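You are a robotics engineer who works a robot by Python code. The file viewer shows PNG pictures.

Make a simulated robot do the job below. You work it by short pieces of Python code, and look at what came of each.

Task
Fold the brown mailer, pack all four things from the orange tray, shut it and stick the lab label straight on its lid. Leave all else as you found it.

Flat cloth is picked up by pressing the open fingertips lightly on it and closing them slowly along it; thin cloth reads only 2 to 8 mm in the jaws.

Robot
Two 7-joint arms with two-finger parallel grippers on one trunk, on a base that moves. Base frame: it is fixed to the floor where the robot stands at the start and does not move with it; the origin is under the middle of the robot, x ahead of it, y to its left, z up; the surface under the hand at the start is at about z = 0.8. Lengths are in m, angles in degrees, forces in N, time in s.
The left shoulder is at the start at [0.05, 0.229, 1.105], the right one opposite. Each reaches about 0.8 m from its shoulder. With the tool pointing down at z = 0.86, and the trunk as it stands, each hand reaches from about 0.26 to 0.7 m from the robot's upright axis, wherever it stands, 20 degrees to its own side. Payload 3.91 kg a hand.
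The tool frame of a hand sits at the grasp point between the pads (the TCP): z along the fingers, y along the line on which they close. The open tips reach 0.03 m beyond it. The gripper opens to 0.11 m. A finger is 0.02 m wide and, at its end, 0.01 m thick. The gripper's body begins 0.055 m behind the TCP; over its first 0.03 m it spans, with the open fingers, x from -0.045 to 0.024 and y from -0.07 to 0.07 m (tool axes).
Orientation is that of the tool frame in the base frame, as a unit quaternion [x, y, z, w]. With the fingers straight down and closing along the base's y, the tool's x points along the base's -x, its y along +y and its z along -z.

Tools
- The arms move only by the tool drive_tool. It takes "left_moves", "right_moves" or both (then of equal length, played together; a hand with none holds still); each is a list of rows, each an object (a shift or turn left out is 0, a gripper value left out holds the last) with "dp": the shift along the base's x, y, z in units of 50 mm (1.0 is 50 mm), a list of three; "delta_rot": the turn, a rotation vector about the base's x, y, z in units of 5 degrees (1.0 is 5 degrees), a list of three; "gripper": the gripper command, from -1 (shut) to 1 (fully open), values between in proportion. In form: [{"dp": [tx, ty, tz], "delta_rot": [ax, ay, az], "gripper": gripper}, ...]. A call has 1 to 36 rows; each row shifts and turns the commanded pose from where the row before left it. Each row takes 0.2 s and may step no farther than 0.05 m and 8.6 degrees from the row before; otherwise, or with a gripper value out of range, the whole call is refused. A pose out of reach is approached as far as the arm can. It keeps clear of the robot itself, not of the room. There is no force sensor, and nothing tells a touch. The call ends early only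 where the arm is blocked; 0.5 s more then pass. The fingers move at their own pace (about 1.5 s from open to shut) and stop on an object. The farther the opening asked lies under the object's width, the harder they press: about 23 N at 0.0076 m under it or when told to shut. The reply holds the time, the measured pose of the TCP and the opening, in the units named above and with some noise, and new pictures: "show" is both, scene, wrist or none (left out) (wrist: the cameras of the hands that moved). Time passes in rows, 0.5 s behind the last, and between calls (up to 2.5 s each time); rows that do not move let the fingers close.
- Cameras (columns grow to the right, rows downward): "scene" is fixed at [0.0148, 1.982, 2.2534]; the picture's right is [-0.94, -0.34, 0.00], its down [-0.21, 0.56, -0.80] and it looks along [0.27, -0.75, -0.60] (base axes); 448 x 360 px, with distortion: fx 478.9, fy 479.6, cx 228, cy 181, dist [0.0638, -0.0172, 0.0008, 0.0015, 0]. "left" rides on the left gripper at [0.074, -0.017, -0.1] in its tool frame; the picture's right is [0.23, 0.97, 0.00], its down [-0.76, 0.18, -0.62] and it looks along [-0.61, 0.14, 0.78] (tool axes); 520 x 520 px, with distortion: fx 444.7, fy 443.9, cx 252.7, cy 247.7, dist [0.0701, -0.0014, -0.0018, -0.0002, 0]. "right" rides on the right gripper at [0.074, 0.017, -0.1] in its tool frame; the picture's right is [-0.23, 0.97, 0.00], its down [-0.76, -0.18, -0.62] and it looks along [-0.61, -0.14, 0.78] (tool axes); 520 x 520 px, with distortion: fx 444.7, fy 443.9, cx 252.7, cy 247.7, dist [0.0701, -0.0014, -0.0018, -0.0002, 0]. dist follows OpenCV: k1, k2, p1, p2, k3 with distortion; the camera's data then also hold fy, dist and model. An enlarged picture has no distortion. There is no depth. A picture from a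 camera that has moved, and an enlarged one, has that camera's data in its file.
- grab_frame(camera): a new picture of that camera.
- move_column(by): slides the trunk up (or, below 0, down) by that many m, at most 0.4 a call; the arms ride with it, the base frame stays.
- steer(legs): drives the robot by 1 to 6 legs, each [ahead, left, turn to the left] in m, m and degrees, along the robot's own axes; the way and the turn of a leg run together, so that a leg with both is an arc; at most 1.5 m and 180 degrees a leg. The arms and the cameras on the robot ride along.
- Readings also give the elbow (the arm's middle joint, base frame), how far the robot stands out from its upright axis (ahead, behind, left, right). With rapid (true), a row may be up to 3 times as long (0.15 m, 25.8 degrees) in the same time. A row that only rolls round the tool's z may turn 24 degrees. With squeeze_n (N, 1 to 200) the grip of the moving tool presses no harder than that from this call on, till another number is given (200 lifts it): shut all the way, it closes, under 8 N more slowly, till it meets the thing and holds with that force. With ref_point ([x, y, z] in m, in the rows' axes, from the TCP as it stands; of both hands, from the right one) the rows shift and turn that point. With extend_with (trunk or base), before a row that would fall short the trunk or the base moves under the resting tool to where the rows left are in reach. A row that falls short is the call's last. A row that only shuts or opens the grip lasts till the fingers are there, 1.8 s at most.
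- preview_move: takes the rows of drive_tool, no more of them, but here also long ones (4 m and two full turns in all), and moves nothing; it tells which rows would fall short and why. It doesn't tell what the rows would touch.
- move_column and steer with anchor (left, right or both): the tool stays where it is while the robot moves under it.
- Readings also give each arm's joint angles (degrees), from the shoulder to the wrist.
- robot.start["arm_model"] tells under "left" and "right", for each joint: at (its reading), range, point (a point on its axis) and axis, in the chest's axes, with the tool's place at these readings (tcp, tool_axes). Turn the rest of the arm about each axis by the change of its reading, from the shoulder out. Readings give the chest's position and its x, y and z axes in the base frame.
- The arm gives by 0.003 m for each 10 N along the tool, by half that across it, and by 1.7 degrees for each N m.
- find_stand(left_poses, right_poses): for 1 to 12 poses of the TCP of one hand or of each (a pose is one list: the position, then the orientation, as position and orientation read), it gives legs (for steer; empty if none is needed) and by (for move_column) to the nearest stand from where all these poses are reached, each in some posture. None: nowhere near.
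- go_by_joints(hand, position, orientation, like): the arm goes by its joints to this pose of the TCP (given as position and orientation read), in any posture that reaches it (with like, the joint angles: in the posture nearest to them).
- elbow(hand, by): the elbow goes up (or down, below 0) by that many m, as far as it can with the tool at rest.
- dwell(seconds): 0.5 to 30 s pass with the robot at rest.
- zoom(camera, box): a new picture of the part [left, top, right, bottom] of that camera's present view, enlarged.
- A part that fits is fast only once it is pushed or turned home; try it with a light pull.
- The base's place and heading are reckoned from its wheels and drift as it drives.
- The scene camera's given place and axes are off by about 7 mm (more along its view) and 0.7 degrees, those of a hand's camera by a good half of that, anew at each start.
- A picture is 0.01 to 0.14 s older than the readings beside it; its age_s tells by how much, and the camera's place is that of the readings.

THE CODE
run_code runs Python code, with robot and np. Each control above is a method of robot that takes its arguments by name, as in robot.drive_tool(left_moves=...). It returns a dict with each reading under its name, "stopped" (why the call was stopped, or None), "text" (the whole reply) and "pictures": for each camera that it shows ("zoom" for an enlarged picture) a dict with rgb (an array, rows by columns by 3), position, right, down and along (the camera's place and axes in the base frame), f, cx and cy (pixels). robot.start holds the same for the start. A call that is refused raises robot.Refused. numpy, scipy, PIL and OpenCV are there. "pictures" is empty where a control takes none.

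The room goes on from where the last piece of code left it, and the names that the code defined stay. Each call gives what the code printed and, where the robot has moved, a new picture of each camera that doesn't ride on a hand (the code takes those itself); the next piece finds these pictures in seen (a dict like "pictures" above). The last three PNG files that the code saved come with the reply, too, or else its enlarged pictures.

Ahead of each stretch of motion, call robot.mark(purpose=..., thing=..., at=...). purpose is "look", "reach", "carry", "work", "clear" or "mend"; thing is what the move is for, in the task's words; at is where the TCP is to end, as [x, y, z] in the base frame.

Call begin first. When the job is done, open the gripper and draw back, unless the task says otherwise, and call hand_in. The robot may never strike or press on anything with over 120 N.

Request:
begin()

```text
The code runs in /workdir/runs/start0.
time_s: 0.0
left_position: [0.4928, 0.3163, 1.0648]
left_orientation: [-0.001, 1.0, 0.001, 0.0]
left_grip_width: 0.11
left_joint angles: [102.4, 52.2, -80.9, 85.6, -83.5, 109.4, -144.8]
left_elbow: [0.2487, 0.462, 1.1536]
right_position: [0.4041, -0.1003, 1.0093]
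right_orientation: [0.0, 1.0, 0.001, 0.0]
right_grip_width: 0.1102
right_joint angles: [99.0, 33.3, -83.0, 108.5, -79.0, 98.8, -103.5]
right_elbow: [0.3162, -0.381, 1.1508]
trunk travel left (down, up): [-0.325, 0.178]
robot x, y, heading: [0.002, 0.003, -0.0]
stands out: [0.54, 0.295, 0.527, 0.442]
chest position: [0.0012, -0.0003, 1.1042]
chest axes: [[1.0, 0.0, 0.0], [0.0, 1.0, 0.0], [0.0, 0.0, 1.0]]
at 0 s; pictures: scene
```

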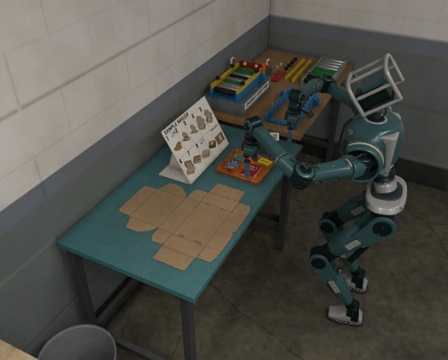

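```python
import numpy as np, cv2
from PIL import Image
print(robot.start.keys())
print(robot.start['arm_model'])
def save(p,name):
    Image.fromarray(p['rgb']).save(name)
r=robot.zoom(camera='scene',box=[110,160,270,290]); z1=r['pictures']['zoom']; save(z1,'z1.png'); print({k:v for k,v in z1.items() if k!='rgb'}, z1['rgb'].shape)
r=robot.zoom(camera='scene',box=[155,90,235,190]); z2=r['pictures']['zoom']; save(z2,'z2.png')
r=robot.zoom(camera='scene',box=[205,115,295,195]); z3=r['pictures']['zoom']; save(z3,'z3.png')
```

```text
dict_keys(['stopped', 'text', 'time_s', 'left_position', 'left_orientation', 'left_grip_width', 'left_joint angles', 'left_elbow', 'right_position', 'right_orientation', 'right_grip_width', 'right_joint angles', 'right_elbow', 'trunk travel left (down, up)', 'robot x, y, heading', 'stands out', 'chest position', 'chest axes', 'pictures', 'arm_model'])
{'left': {'at': [102.42, 52.18, -80.86, 85.55, -83.52, 109.4, -144.83], 'range': [[-66.0, 170.0], [-23.0, 147.0], [-147.0, 147.0], [2.0, 144.0], [-164.0, 164.0], [-115.0, 115.0], [-172.0, 172.0]], 'point': [[0.05, 0.1646, 0.0], [0.05, 0.229, 0.0], [0.1057, 0.3025, 0.0123], [0.2502, 0.4618, 0.0473], [0.3351, 0.4264, 0.0813], [0.4925, 0.3157, 0.1491], [0.4925, 0.3157, 0.0941]], 'axis': [[0.0, -1.0, 0.0], [-0.215, 0.0, 0.9766], [-0.5989, -0.7899, -0.1319], [0.3349, -0.0975, -0.9372], [-0.7717, 0.5424, -0.3321], [0.575, 0.8181, 0.0], [0.0, 0.0, 1.0]], 'slides': [False, False, False, False, False, False, False], 'tcp': [0.4925, 0.3157, -0.0409], 'tool_axes': [[-1.0, -0.0012, 0.0], [-0.0012, 1.0, 0.0], [0.0, 0.0, -1.0]]}, 'right': {'at': [98.97, 33.26, -83.05, 108.45, -79.03, 98.78, -103.49], 'range': [[-66.0, 170.0], [-23.0, 147.0], [-147.0, 147.0], [2.0, 144.0], [-164.0, 164.0], [-115.0, 115.0], [-172.0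, 172.0]], 'point': [[0.05, -0.1646, 0.0], [0.05, -0.229, 0.0], [0.1268, -0.28, 0.0121], [0.3164, -0.3824, 0.0445], [0.3575, -0.2953, 0.0629], [0.4046, -0.0993, 0.0941], [0.4046, -0.0993, 0.0391]], 'axis': [[0.0, -1.0, 0.0], [0.1559, 0.0, -0.9878], [0.826, -0.5484, 0.1304], [-0.2203, -0.1012, 0.9702], [0.2307, 0.961, 0.1527], [-0.9724, 0.2335, -0.0003], [0.0003, -0.0001, -1.0]], 'slides': [False, False, False, False, False, False, False], 'tcp': [0.4047, -0.0993, -0.0959], 'tool_axes': [[-1.0, 0.0003, -0.0003], [0.0003, 1.0, -0.0001], [0.0003, -0.0001, -1.0]]}}
{'position': array([0.0148, 1.982 , 2.2534]), 'right': array([-0.9396, -0.3423,  0.    ]), 'down': array([-0.2055,  0.564 , -0.7998]), 'along': array([ 0.2738, -0.7515, -0.6003]), 'f': 1326.4, 'cx': 328.7, 'cy': 58.0, 'age_s': 0.044} (358, 448, 3)
at 0 s; pictures: z1.png, z2.png, z3.png
```

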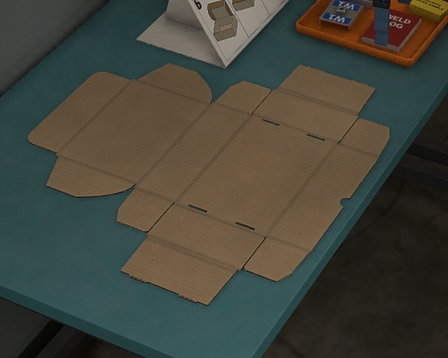

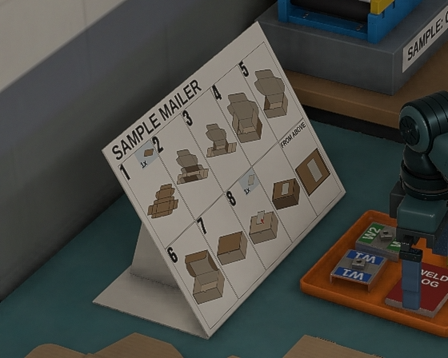

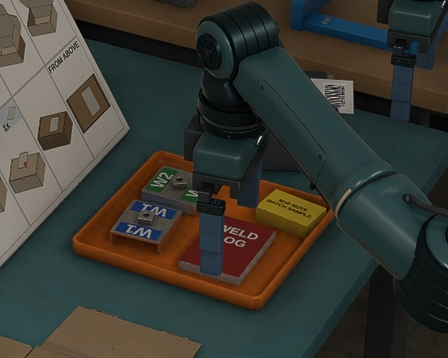

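```python
L0=robot.grab_frame(camera='left')['pictures']['left']; save(L0,'L0.png')
R0=robot.grab_frame(camera='right')['pictures']['right']; save(R0,'R0.png')
for p in (L0,R0): print({k:v for k,v in p.items() if k!='rgb'})
```

```text
{'position': array([0.4207, 0.2996, 1.1664]), 'right': array([-2.280e-01,  9.737e-01,  8.000e-04]), 'down': array([0.7613, 0.1777, 0.6235]), 'along': array([ 0.607 ,  0.1427, -0.7818]), 'f': 444.7, 'cx': 252.7, 'cy': 247.7, 'fy': 443.9, 'dist': array([ 0.0701, -0.0014, -0.0018, -0.0002,  0.    ]), 'model': 'radial', 'age_s': 0.056}
{'position': array([ 0.3316, -0.0818,  1.1095]), 'right': array([ 2.274e-01,  9.738e-01, -8.000e-04]), 'down': array([ 0.7615, -0.1772,  0.6235]), 'along': array([ 0.6069, -0.1424, -0.7819]), 'f': 444.7, 'cx': 252.7, 'cy': 247.7, 'fy': 443.9, 'dist': array([ 0.0701, -0.0014, -0.0018, -0.0002,  0.    ]), 'model': 'radial', 'age_s': 0.05}
at 0 s; pictures: L0.png, R0.png
```

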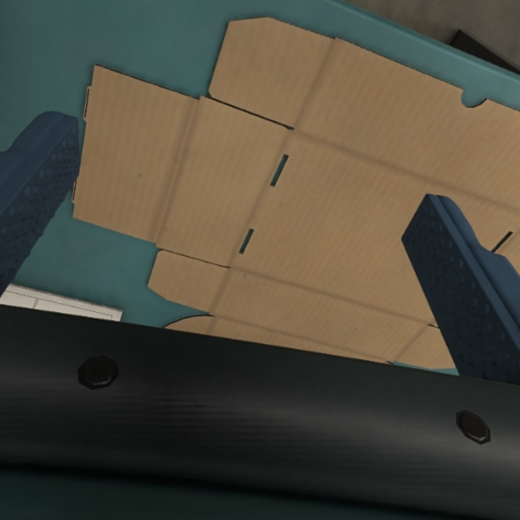

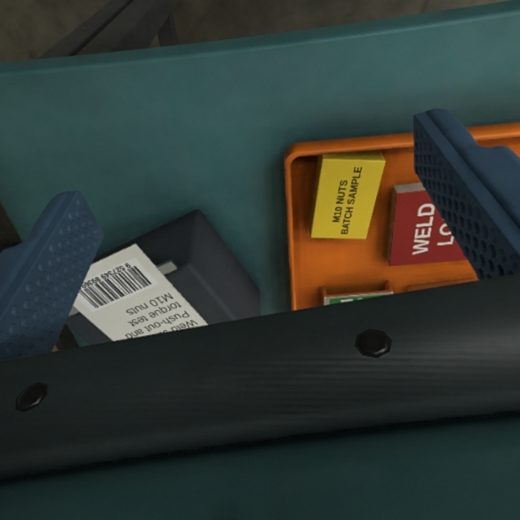

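```python
def zoom(cam,box,name,scale=2):
    p=robot.zoom(camera=cam,box=box)['pictures']['zoom']
    im=Image.fromarray(p['rgb']); im=im.resize((im.width*scale,im.height*scale),Image.LANCZOS); im.save(name); return p
a=zoom('scene',[160,95,230,151],'z1.png')
b=zoom('scene',[170,130,230,185],'z2.png')
c=zoom('scene',[225,110,300,185],'z3.png')
```

```text
at 0 s; pictures: z1.png, z2.png, z3.png
```

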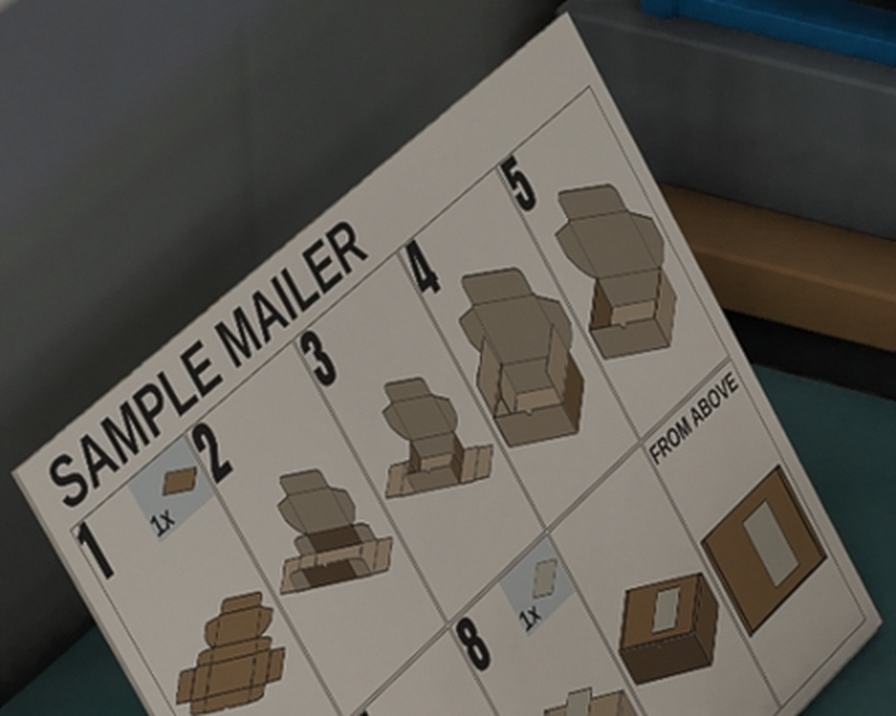

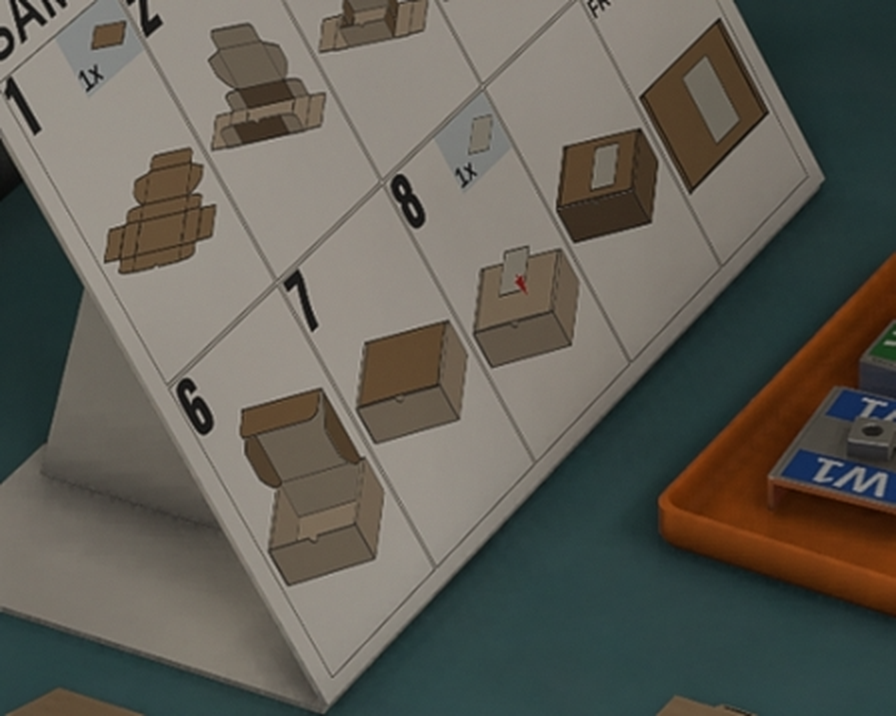

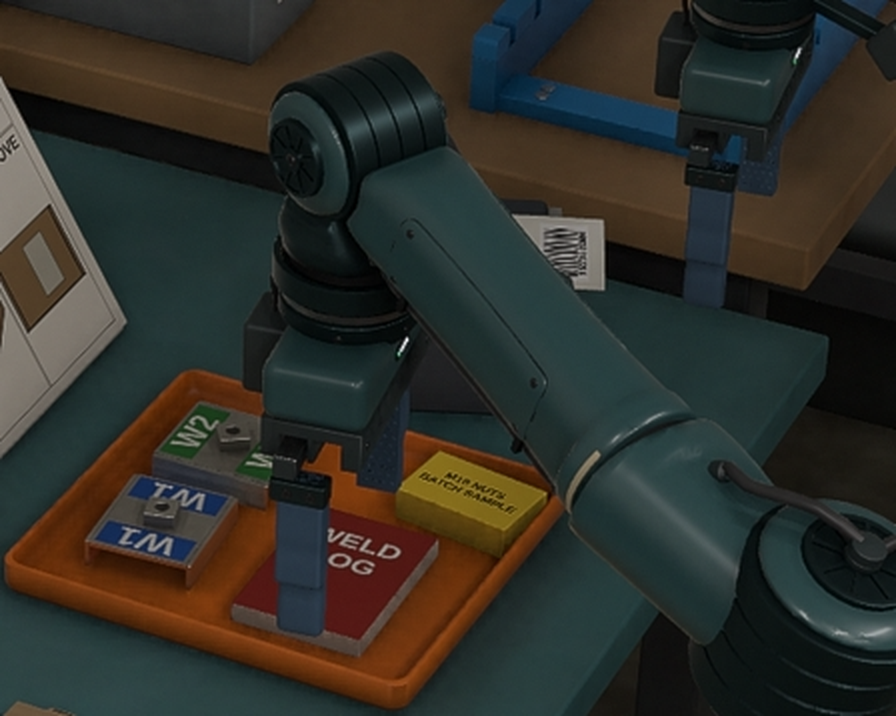

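```python
def ray(p,u,v):
    f=p['f']; fy=p.get('fy',f)
    if 'dist' in p and p['dist'] is not None:
        K=np.array([[f,0,p['cx']],[0,fy,p['cy']],[0,0,1.]])
        x,y=cv2.undistortPoints(np.array([[[u,v]]],float),K,np.array(p['dist'],float))[0,0]
    else: x,y=(u-p['cx'])/f,(v-p['cy'])/fy
    d=np.array(p['right'])*x+np.array(p['down'])*y+np.array(p['along'])
    return np.array(p['position']),d/np.linalg.norm(d)
def onz(p,u,v,z):
    o,d=ray(p,u,v); return o+d*(z-o[2])/d[2]
def proj(p,P):
    P=np.atleast_2d(np.array(P,float))-np.array(p['position'])
    z=P@np.array(p['along']); x=P@np.array(p['right'])/z; y=P@np.array(p['down'])/z
    if 'dist' in p and p['dist'] is not None:
        k1,k2,p1,p2,k3=p['dist']; r2=x*x+y*y; s=1+k1*r2+k2*r2*r2+k3*r2**3
        x,y=x*s+2*p1*x*y+p2*(r2+2*x*x), y*s+p1*(r2+2*y*y)+2*p2*x*y
    return np.stack([p['f']*x+p['cx'],p.get('fy',p['f'])*y+p['cy']],1)
def tri(*obs):
    A=np.zeros((3,3));b=np.zeros(3);rs=[]
    for p,u,v in obs:
        o,d=ray(p,u,v);M=np.eye(3)-np.outer(d,d);A+=M;b+=M@o;rs.append((o,M))
    X=np.linalg.solve(A,b); return X,[round(float(np.linalg.norm(M@(X-o))),4) for o,M in rs]
def ortho(p,x0,x1,y0,y1,z,res=0.001,grid=0.05,name=None):
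    # top view: up = +x, left = +y
    xs=np.arange(x1,x0,-res); ys=np.arange(y1,y0,-res)
    X,Y=np.meshgrid(xs,ys,indexing='ij'); P=np.stack([X.ravel(),Y.ravel(),np.full(X.size,z)],1)
    uv=proj(p,P).astype(np.float32).reshape(len(xs),len(ys),2)
    im=cv2.remap(p['rgb'],uv[...,0],uv[...,1],cv2.INTER_CUBIC)
    im=np.ascontiguousarray(im)
    if grid:
        for x in np.arange(np.ceil(x0/grid)*grid,x1,grid):
            r=int(round((x1-x)/res)); cv2.line(im,(0,r),(8,r),(255,255,0),1); cv2.putText(im,'%.2f'%x,(10,r+4),0,0.4,(255,255,0),1)
            for y in np.arange(np.ceil(y0/grid)*grid,y1,grid):
                c=int(round((y1-y)/res)); cv2.drawMarker(im,(c,r),(255,255,0),cv2.MARKER_CROSS,5,1)
        for y in np.arange(np.ceil(y0/grid)*grid,y1,grid):
            c=int(round((y1-y)/res)); cv2.putText(im,'%.2f'%y,(c-14,12),0,0.4,(255,255,0),1)
    if name: Image.fromarray(im).save(name)
    return im
zoom('scene',[177,112,207,137],'z1.png')
zoom('scene',[194,102,224,127],'z2.png')
zoom('scene',[182,140,222,176],'z3.png')
print(robot.start['pictures']['scene'].keys())
```

```text
dict_keys(['position', 'right', 'down', 'along', 'f', 'cx', 'cy', 'fy', 'dist', 'model', 'age_s', 'rgb'])
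at 0 s; pictures: z1.png, z2.png, z3.png
```

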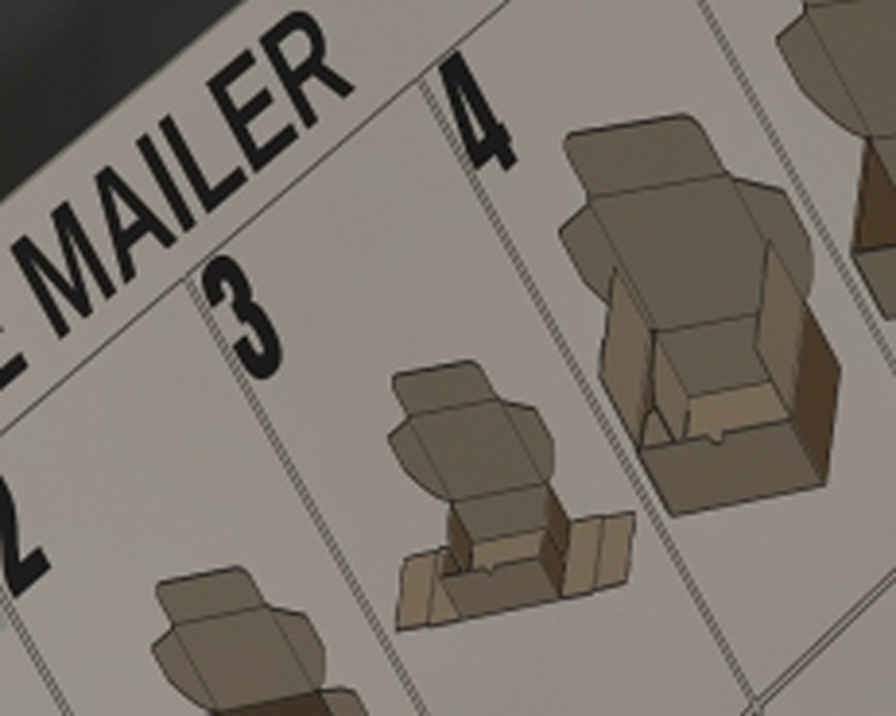

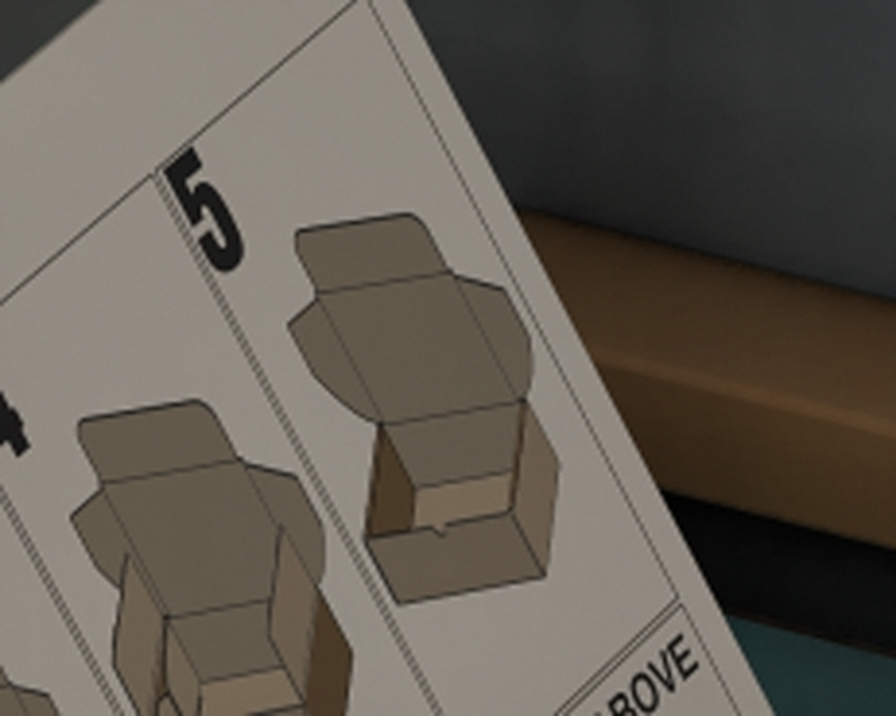

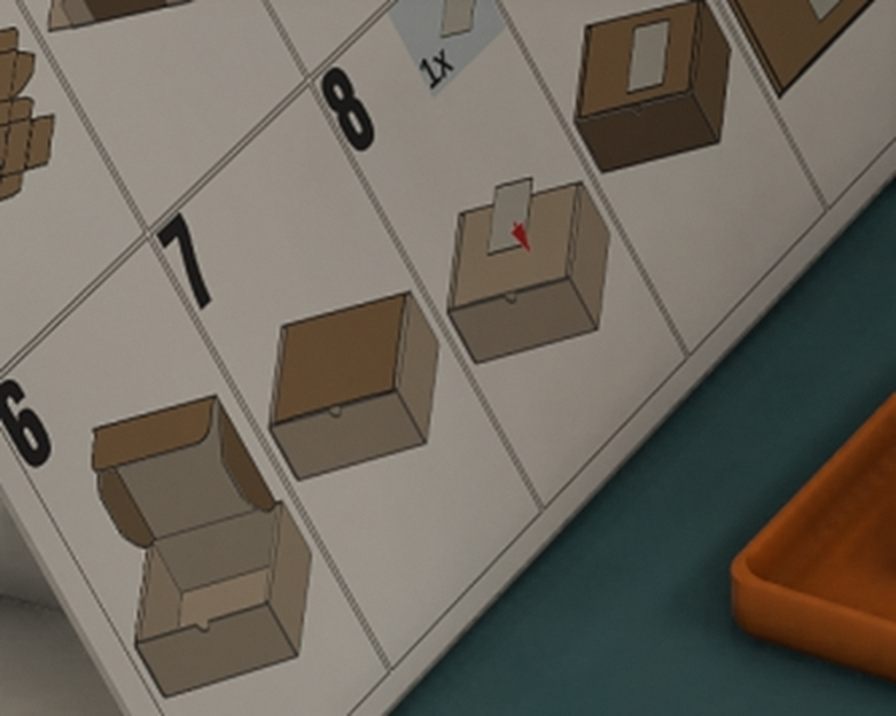

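```python
S0=robot.start['pictures']['scene']
# triangulate common points scene zoom z1 & L0
pts={'innerR_near':((376,88),(94,66)),'innerR_far':((301,65),(73,217)),'slotRn':((316,137.5),(280,170)),'slotRf':((271,122),(246,241)),'notch':((345,202),(474,100)),'slotLn':((245,226),(501,243))}
for k,(a,b) in pts.items(): print(k,tri((z1,*a),(L0,*b)))
ortho(z1,0.25,0.95,0.05,0.80,0.8,name='o1.png')
ortho(L0,0.25,0.95,0.05,0.80,0.8,name='o2.png')
```

```text
innerR_near (array([0.56865383, 0.19944996, 0.78355022]), [0.0058, 0.0058])
innerR_far (array([0.72496693, 0.17811848, 0.78099847]), [0.0018, 0.0018])
slotRn (array([0.62031841, 0.37204371, 0.79022051]), [0.0046, 0.0046])
slotRf (array([0.70980395, 0.35905092, 0.78949457]), [0.0031, 0.0031])
notch (array([0.5190007 , 0.51043476, 0.79645585]), [0.0043, 0.0043])
slotLn (array([0.64805076, 0.61698596, 0.79681601]), [0.0039, 0.0039])
at 0 s; pictures: o1.png, o2.png
```

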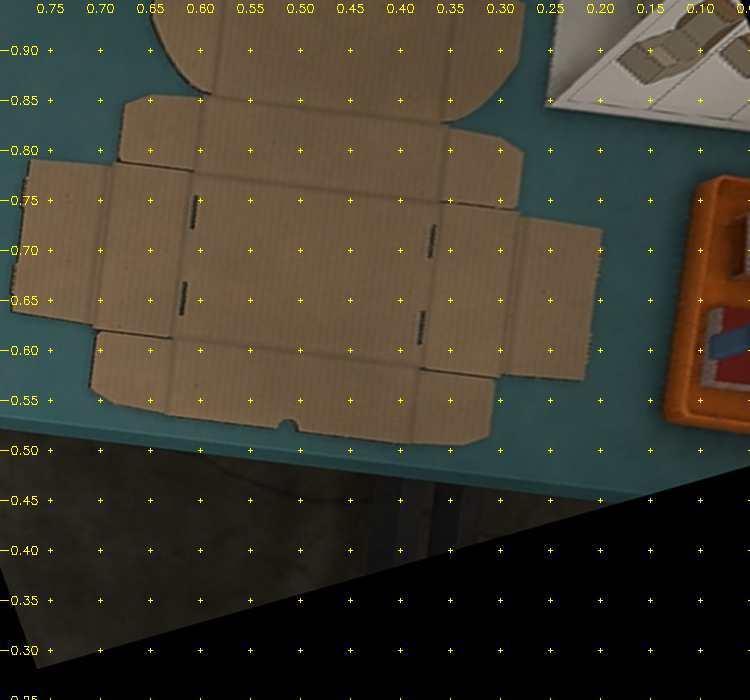

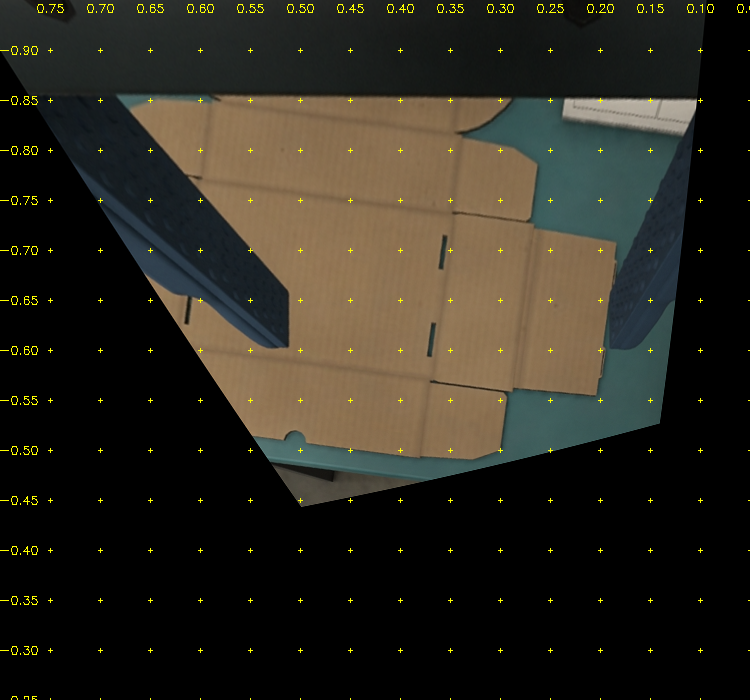

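```python
def mosaic(box,step=(56,45),cam='scene',scale=6):
    # stitched undistorted enlarged picture as one pinhole picture
    l,t,r,b=box; tiles=[]
    for y in range(t,b,step[1]):
        for x in range(l,r,step[0]):
            bx=[x-4,y-3,x+step[0]+4,y+step[1]+3]
            tiles.append(robot.zoom(camera=cam,box=bx)['pictures']['zoom'])
    base=robot.grab_frame(camera=cam)['pictures'][cam]
    f=base['f']*scale; cx=(base['cx']-l)*scale; cy=(base['cy']-t)*scale
    W,H=(r-l)*scale,(b-t)*scale
    acc=np.zeros((H,W,3),np.float32); wt=np.zeros((H,W,1),np.float32)
    U,V=np.meshgrid(np.arange(W,dtype=np.float32),np.arange(H,dtype=np.float32))
    D=((U-cx)/f)[...,None]*base['right']+((V-cy)/f)[...,None]*base['down']+base['along']
    for p in tiles:
        z=D@p['along']; u=(D@p['right']/z*p['f']+p['cx']).astype(np.float32); v=(D@p['down']/z*p['f']+p['cy']).astype(np.float32)
        h,w=p['rgb'].shape[:2]
        m=np.clip(np.minimum(np.minimum(u,w-1-u),np.minimum(v,h-1-v))/20,0,1)[...,None]
        acc+=cv2.remap(p['rgb'],u,v,cv2.INTER_CUBIC).astype(np.float32)*m; wt+=m
    rgb=(acc/np.maximum(wt,1e-6)).clip(0,255).astype(np.uint8)
    return dict(rgb=rgb,f=f,cx=cx,cy=cy,position=base['position'],right=base['right'],down=base['down'],along=base['along'])
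M0=mosaic([52,110,332,315])
def bright(im,g=1.6): return np.clip(im.astype(float)*g,0,255).astype(np.uint8)
M0b=dict(M0); M0b['rgb']=bright(M0['rgb'])
save(M0b,'m0.png')
ortho(M0b,0.3,1.25,-0.5,1.1,0.795,res=0.00125,name='o1.png');
```

```text
at 0 s; pictures: m0.png, o1.png
```

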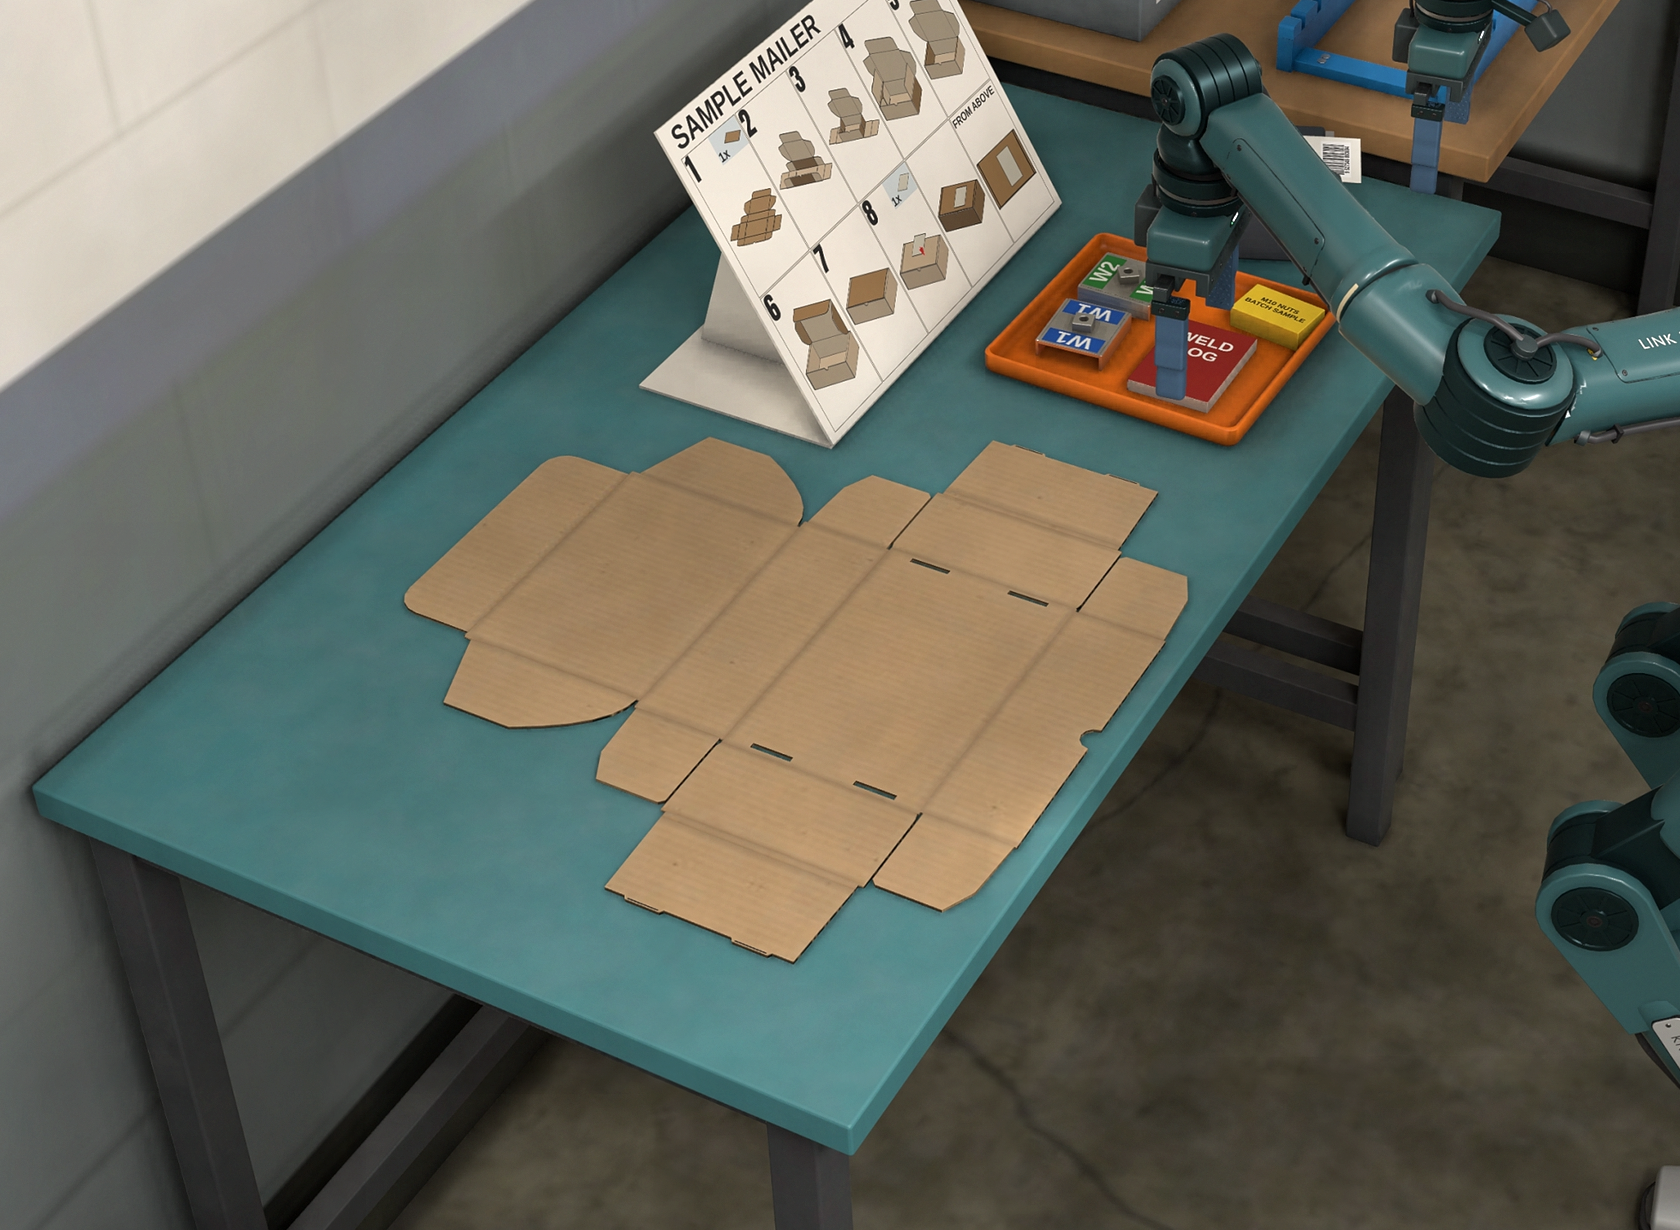

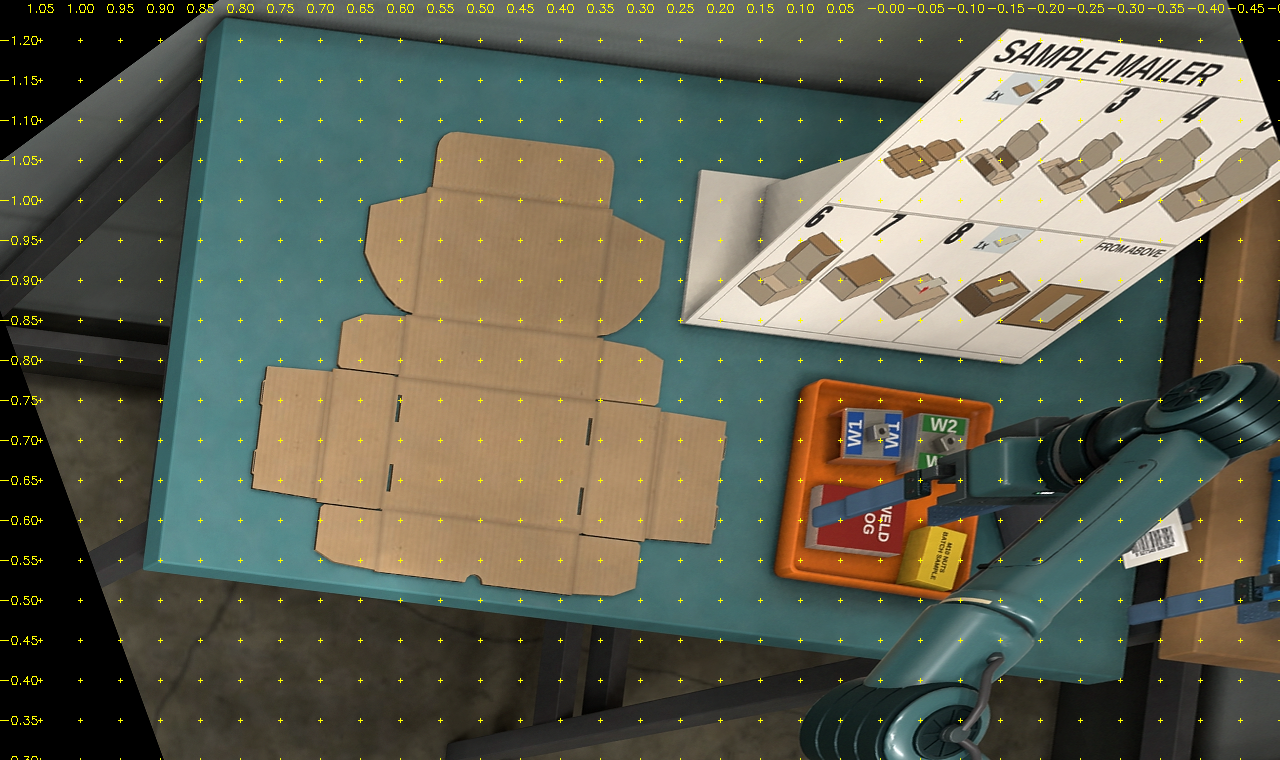

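```python
def orthoF(p,O,ang,u0,u1,v0,v1,z,res=0.0005,grid=0.02,name=None,g=1.0):
    a=np.radians(ang); eu=np.array([np.cos(a),np.sin(a),0]); ev=np.array([-np.sin(a),np.cos(a),0])
    us=np.arange(u1,u0,-res); vs=np.arange(v1,v0,-res)
    U,V=np.meshgrid(us,vs,indexing='ij'); P=np.array([O[0],O[1],z])+U.ravel()[:,None]*eu+V.ravel()[:,None]*ev
    uv=proj(p,P).astype(np.float32).reshape(len(us),len(vs),2)
    im=np.ascontiguousarray(bright(cv2.remap(p['rgb'],uv[...,0],uv[...,1],cv2.INTER_CUBIC),g))
    if grid:
        for x in np.arange(np.ceil(u0/grid)*grid,u1,grid):
            r=int(round((u1-x)/res)); cv2.putText(im,'%d'%round(x*1000),(2,r+4),0,0.4,(255,255,0),1)
            for y in np.arange(np.ceil(v0/grid)*grid,v1,grid):
                c=int(round((v1-y)/res)); cv2.drawMarker(im,(c,r),(255,255,0),cv2.MARKER_CROSS,3,1)
        for y in np.arange(np.ceil(v0/grid)*grid,v1,grid):
            c=int(round((v1-y)/res)); cv2.putText(im,'%d'%round(y*1000),(c-12,12),0,0.38,(255,255,0),1)
    if name: Image.fromarray(im).save(name)
    return im
orthoF(M0b,(0.679,0.489),-7,-0.2,0.42,-0.32,0.32,0.795,name='o1.png');
ML=mosaic([0,0,520,390],step=(130,130),cam='left',scale=3)
orthoF(ML,(0.670,0.480),-7,-0.2,0.2,-0.32,0.2,0.80,name='o2.png');
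```

```text
Traceback (most recent call last):
  File "code7", line 18, in <module>
    ML=mosaic([0,0,520,390],step=(130,130),cam='left',scale=3)
  File "code6", line 8, in mosaic
    tiles.append(robot.zoom(camera=cam,box=bx)['pictures']['zoom'])
                 ~~~~~~~~~~^^^^^^^^^^^^^^^^^^^
Refused: -4 is not a number from 0 to 520
at 0 s; pictures: o1.png
```

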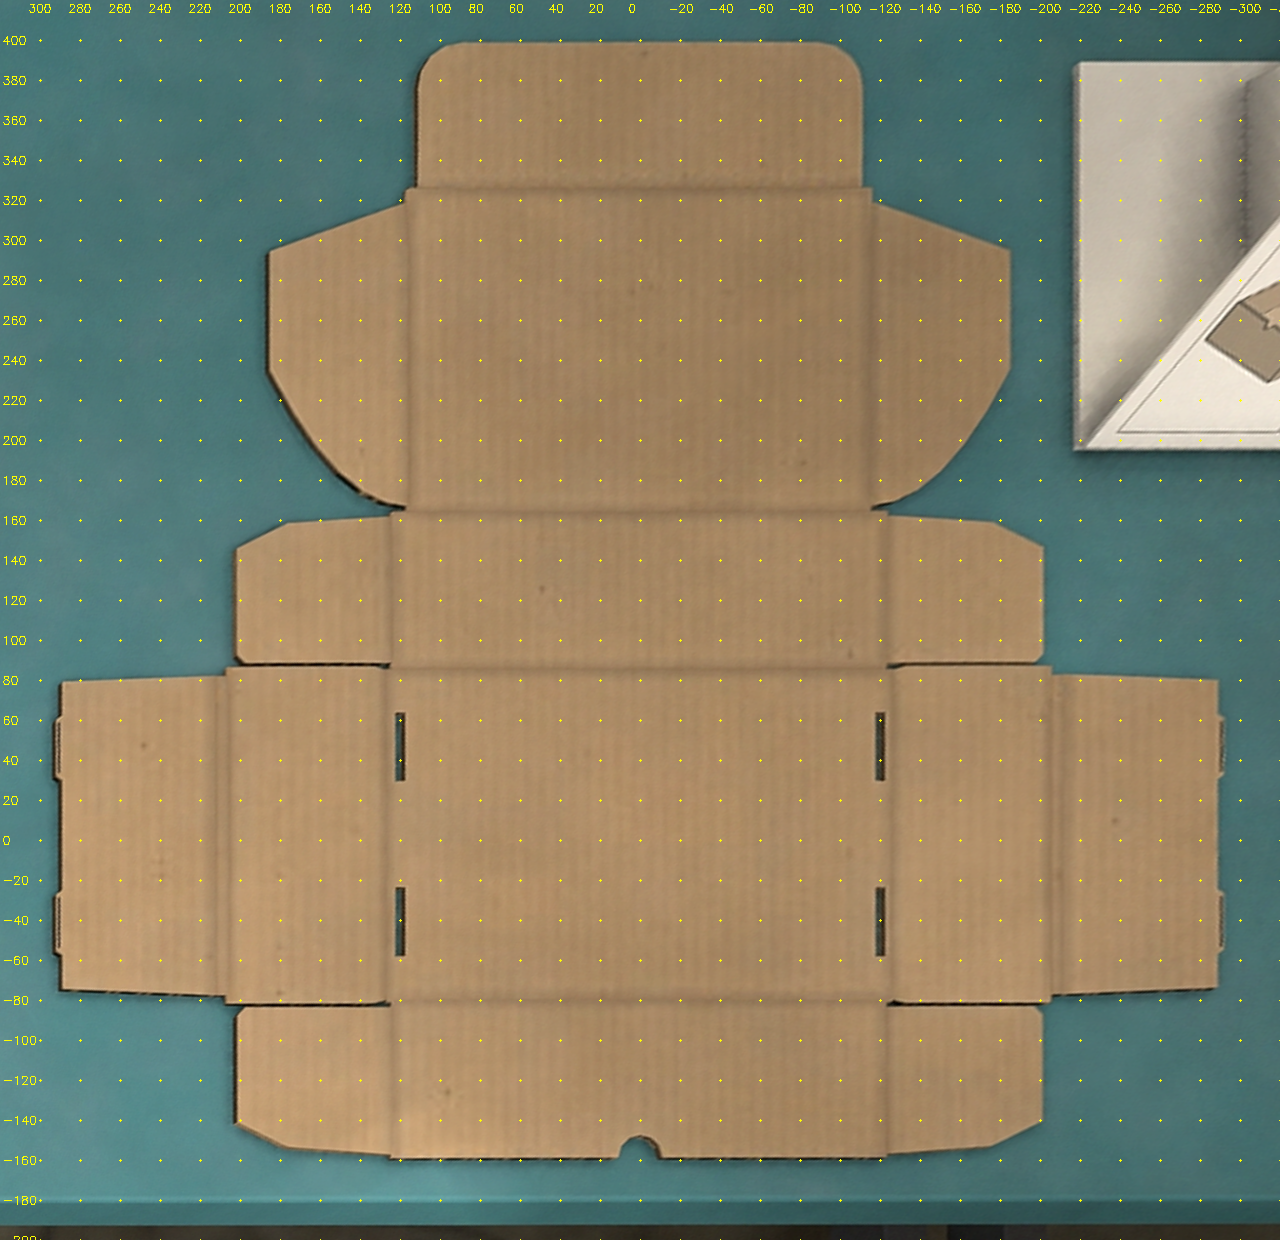

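```python
a=zoom('left',[0,40,200,240],'z1.png')
b=zoom('left',[380,160,520,300],'z2.png')
c=zoom('scene',[232,138,268,182],'z3.png')
```

```text
at 0 s; pictures: z1.png, z2.png, z3.png
```

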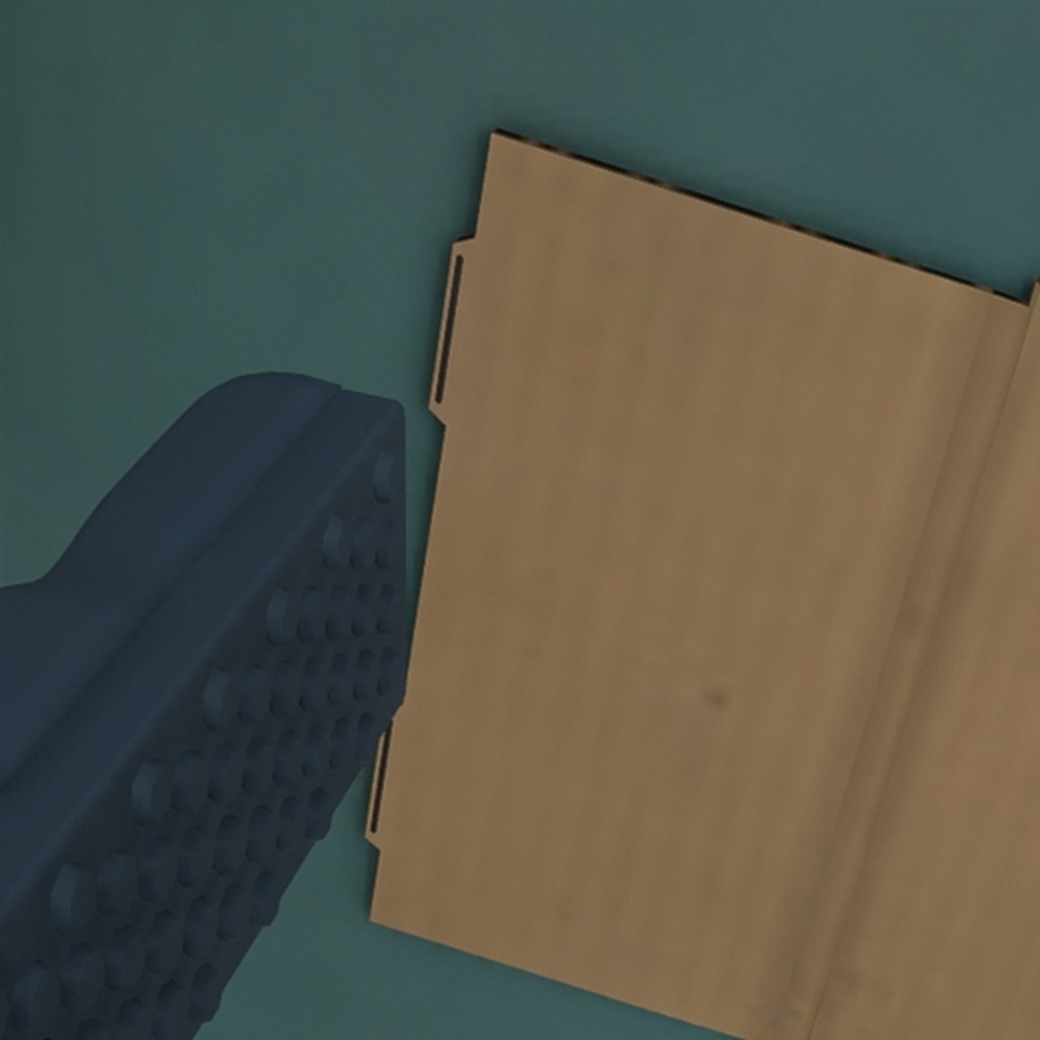

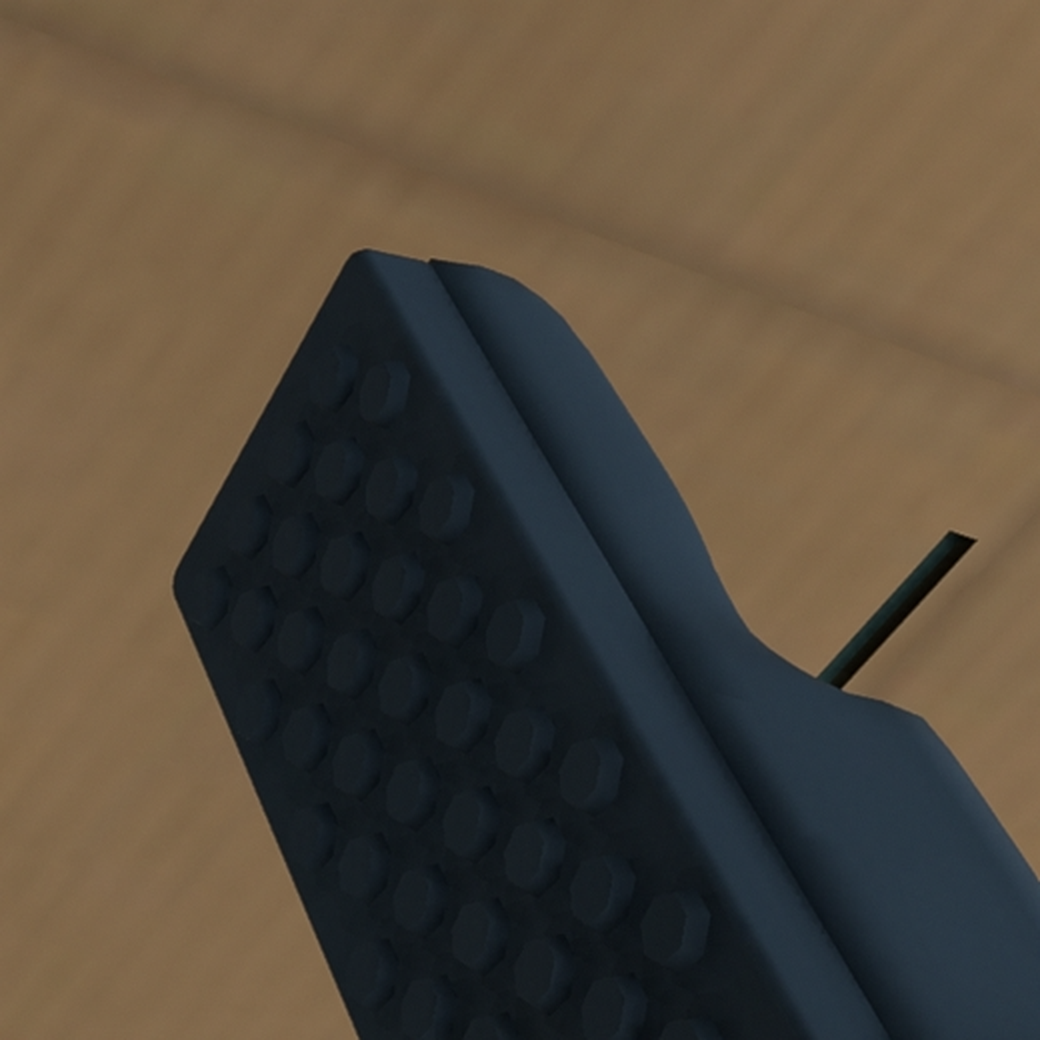

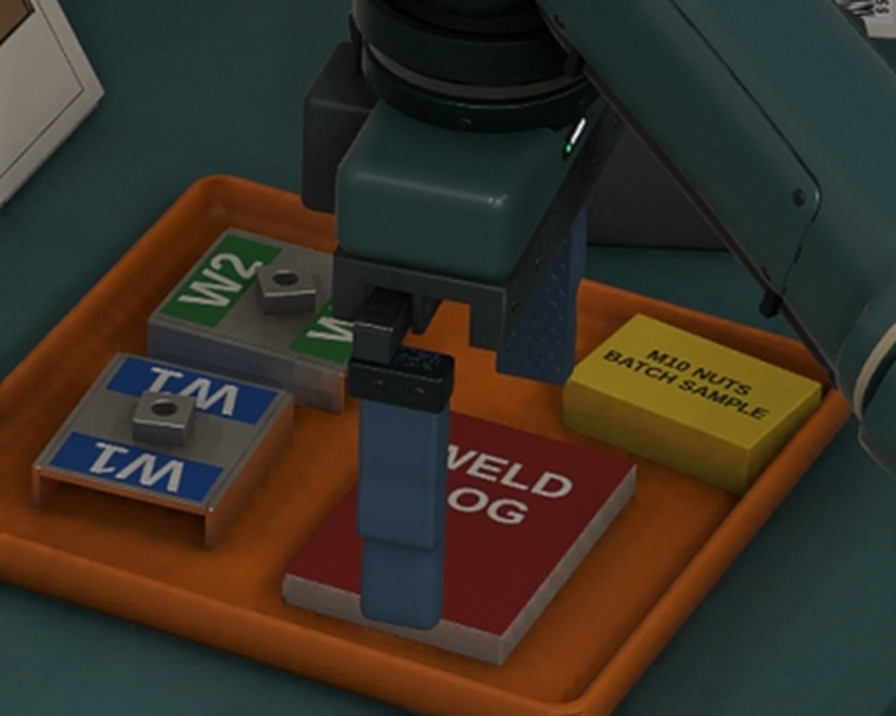

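```python
a=zoom('scene',[150,150,410,358],'z1.png',3)
b=zoom('right',[40,190,280,370],'z2.png')
c=zoom('right',[270,100,520,320],'z3.png')
```

```text
at 0 s; pictures: z1.png, z2.png, z3.png
```

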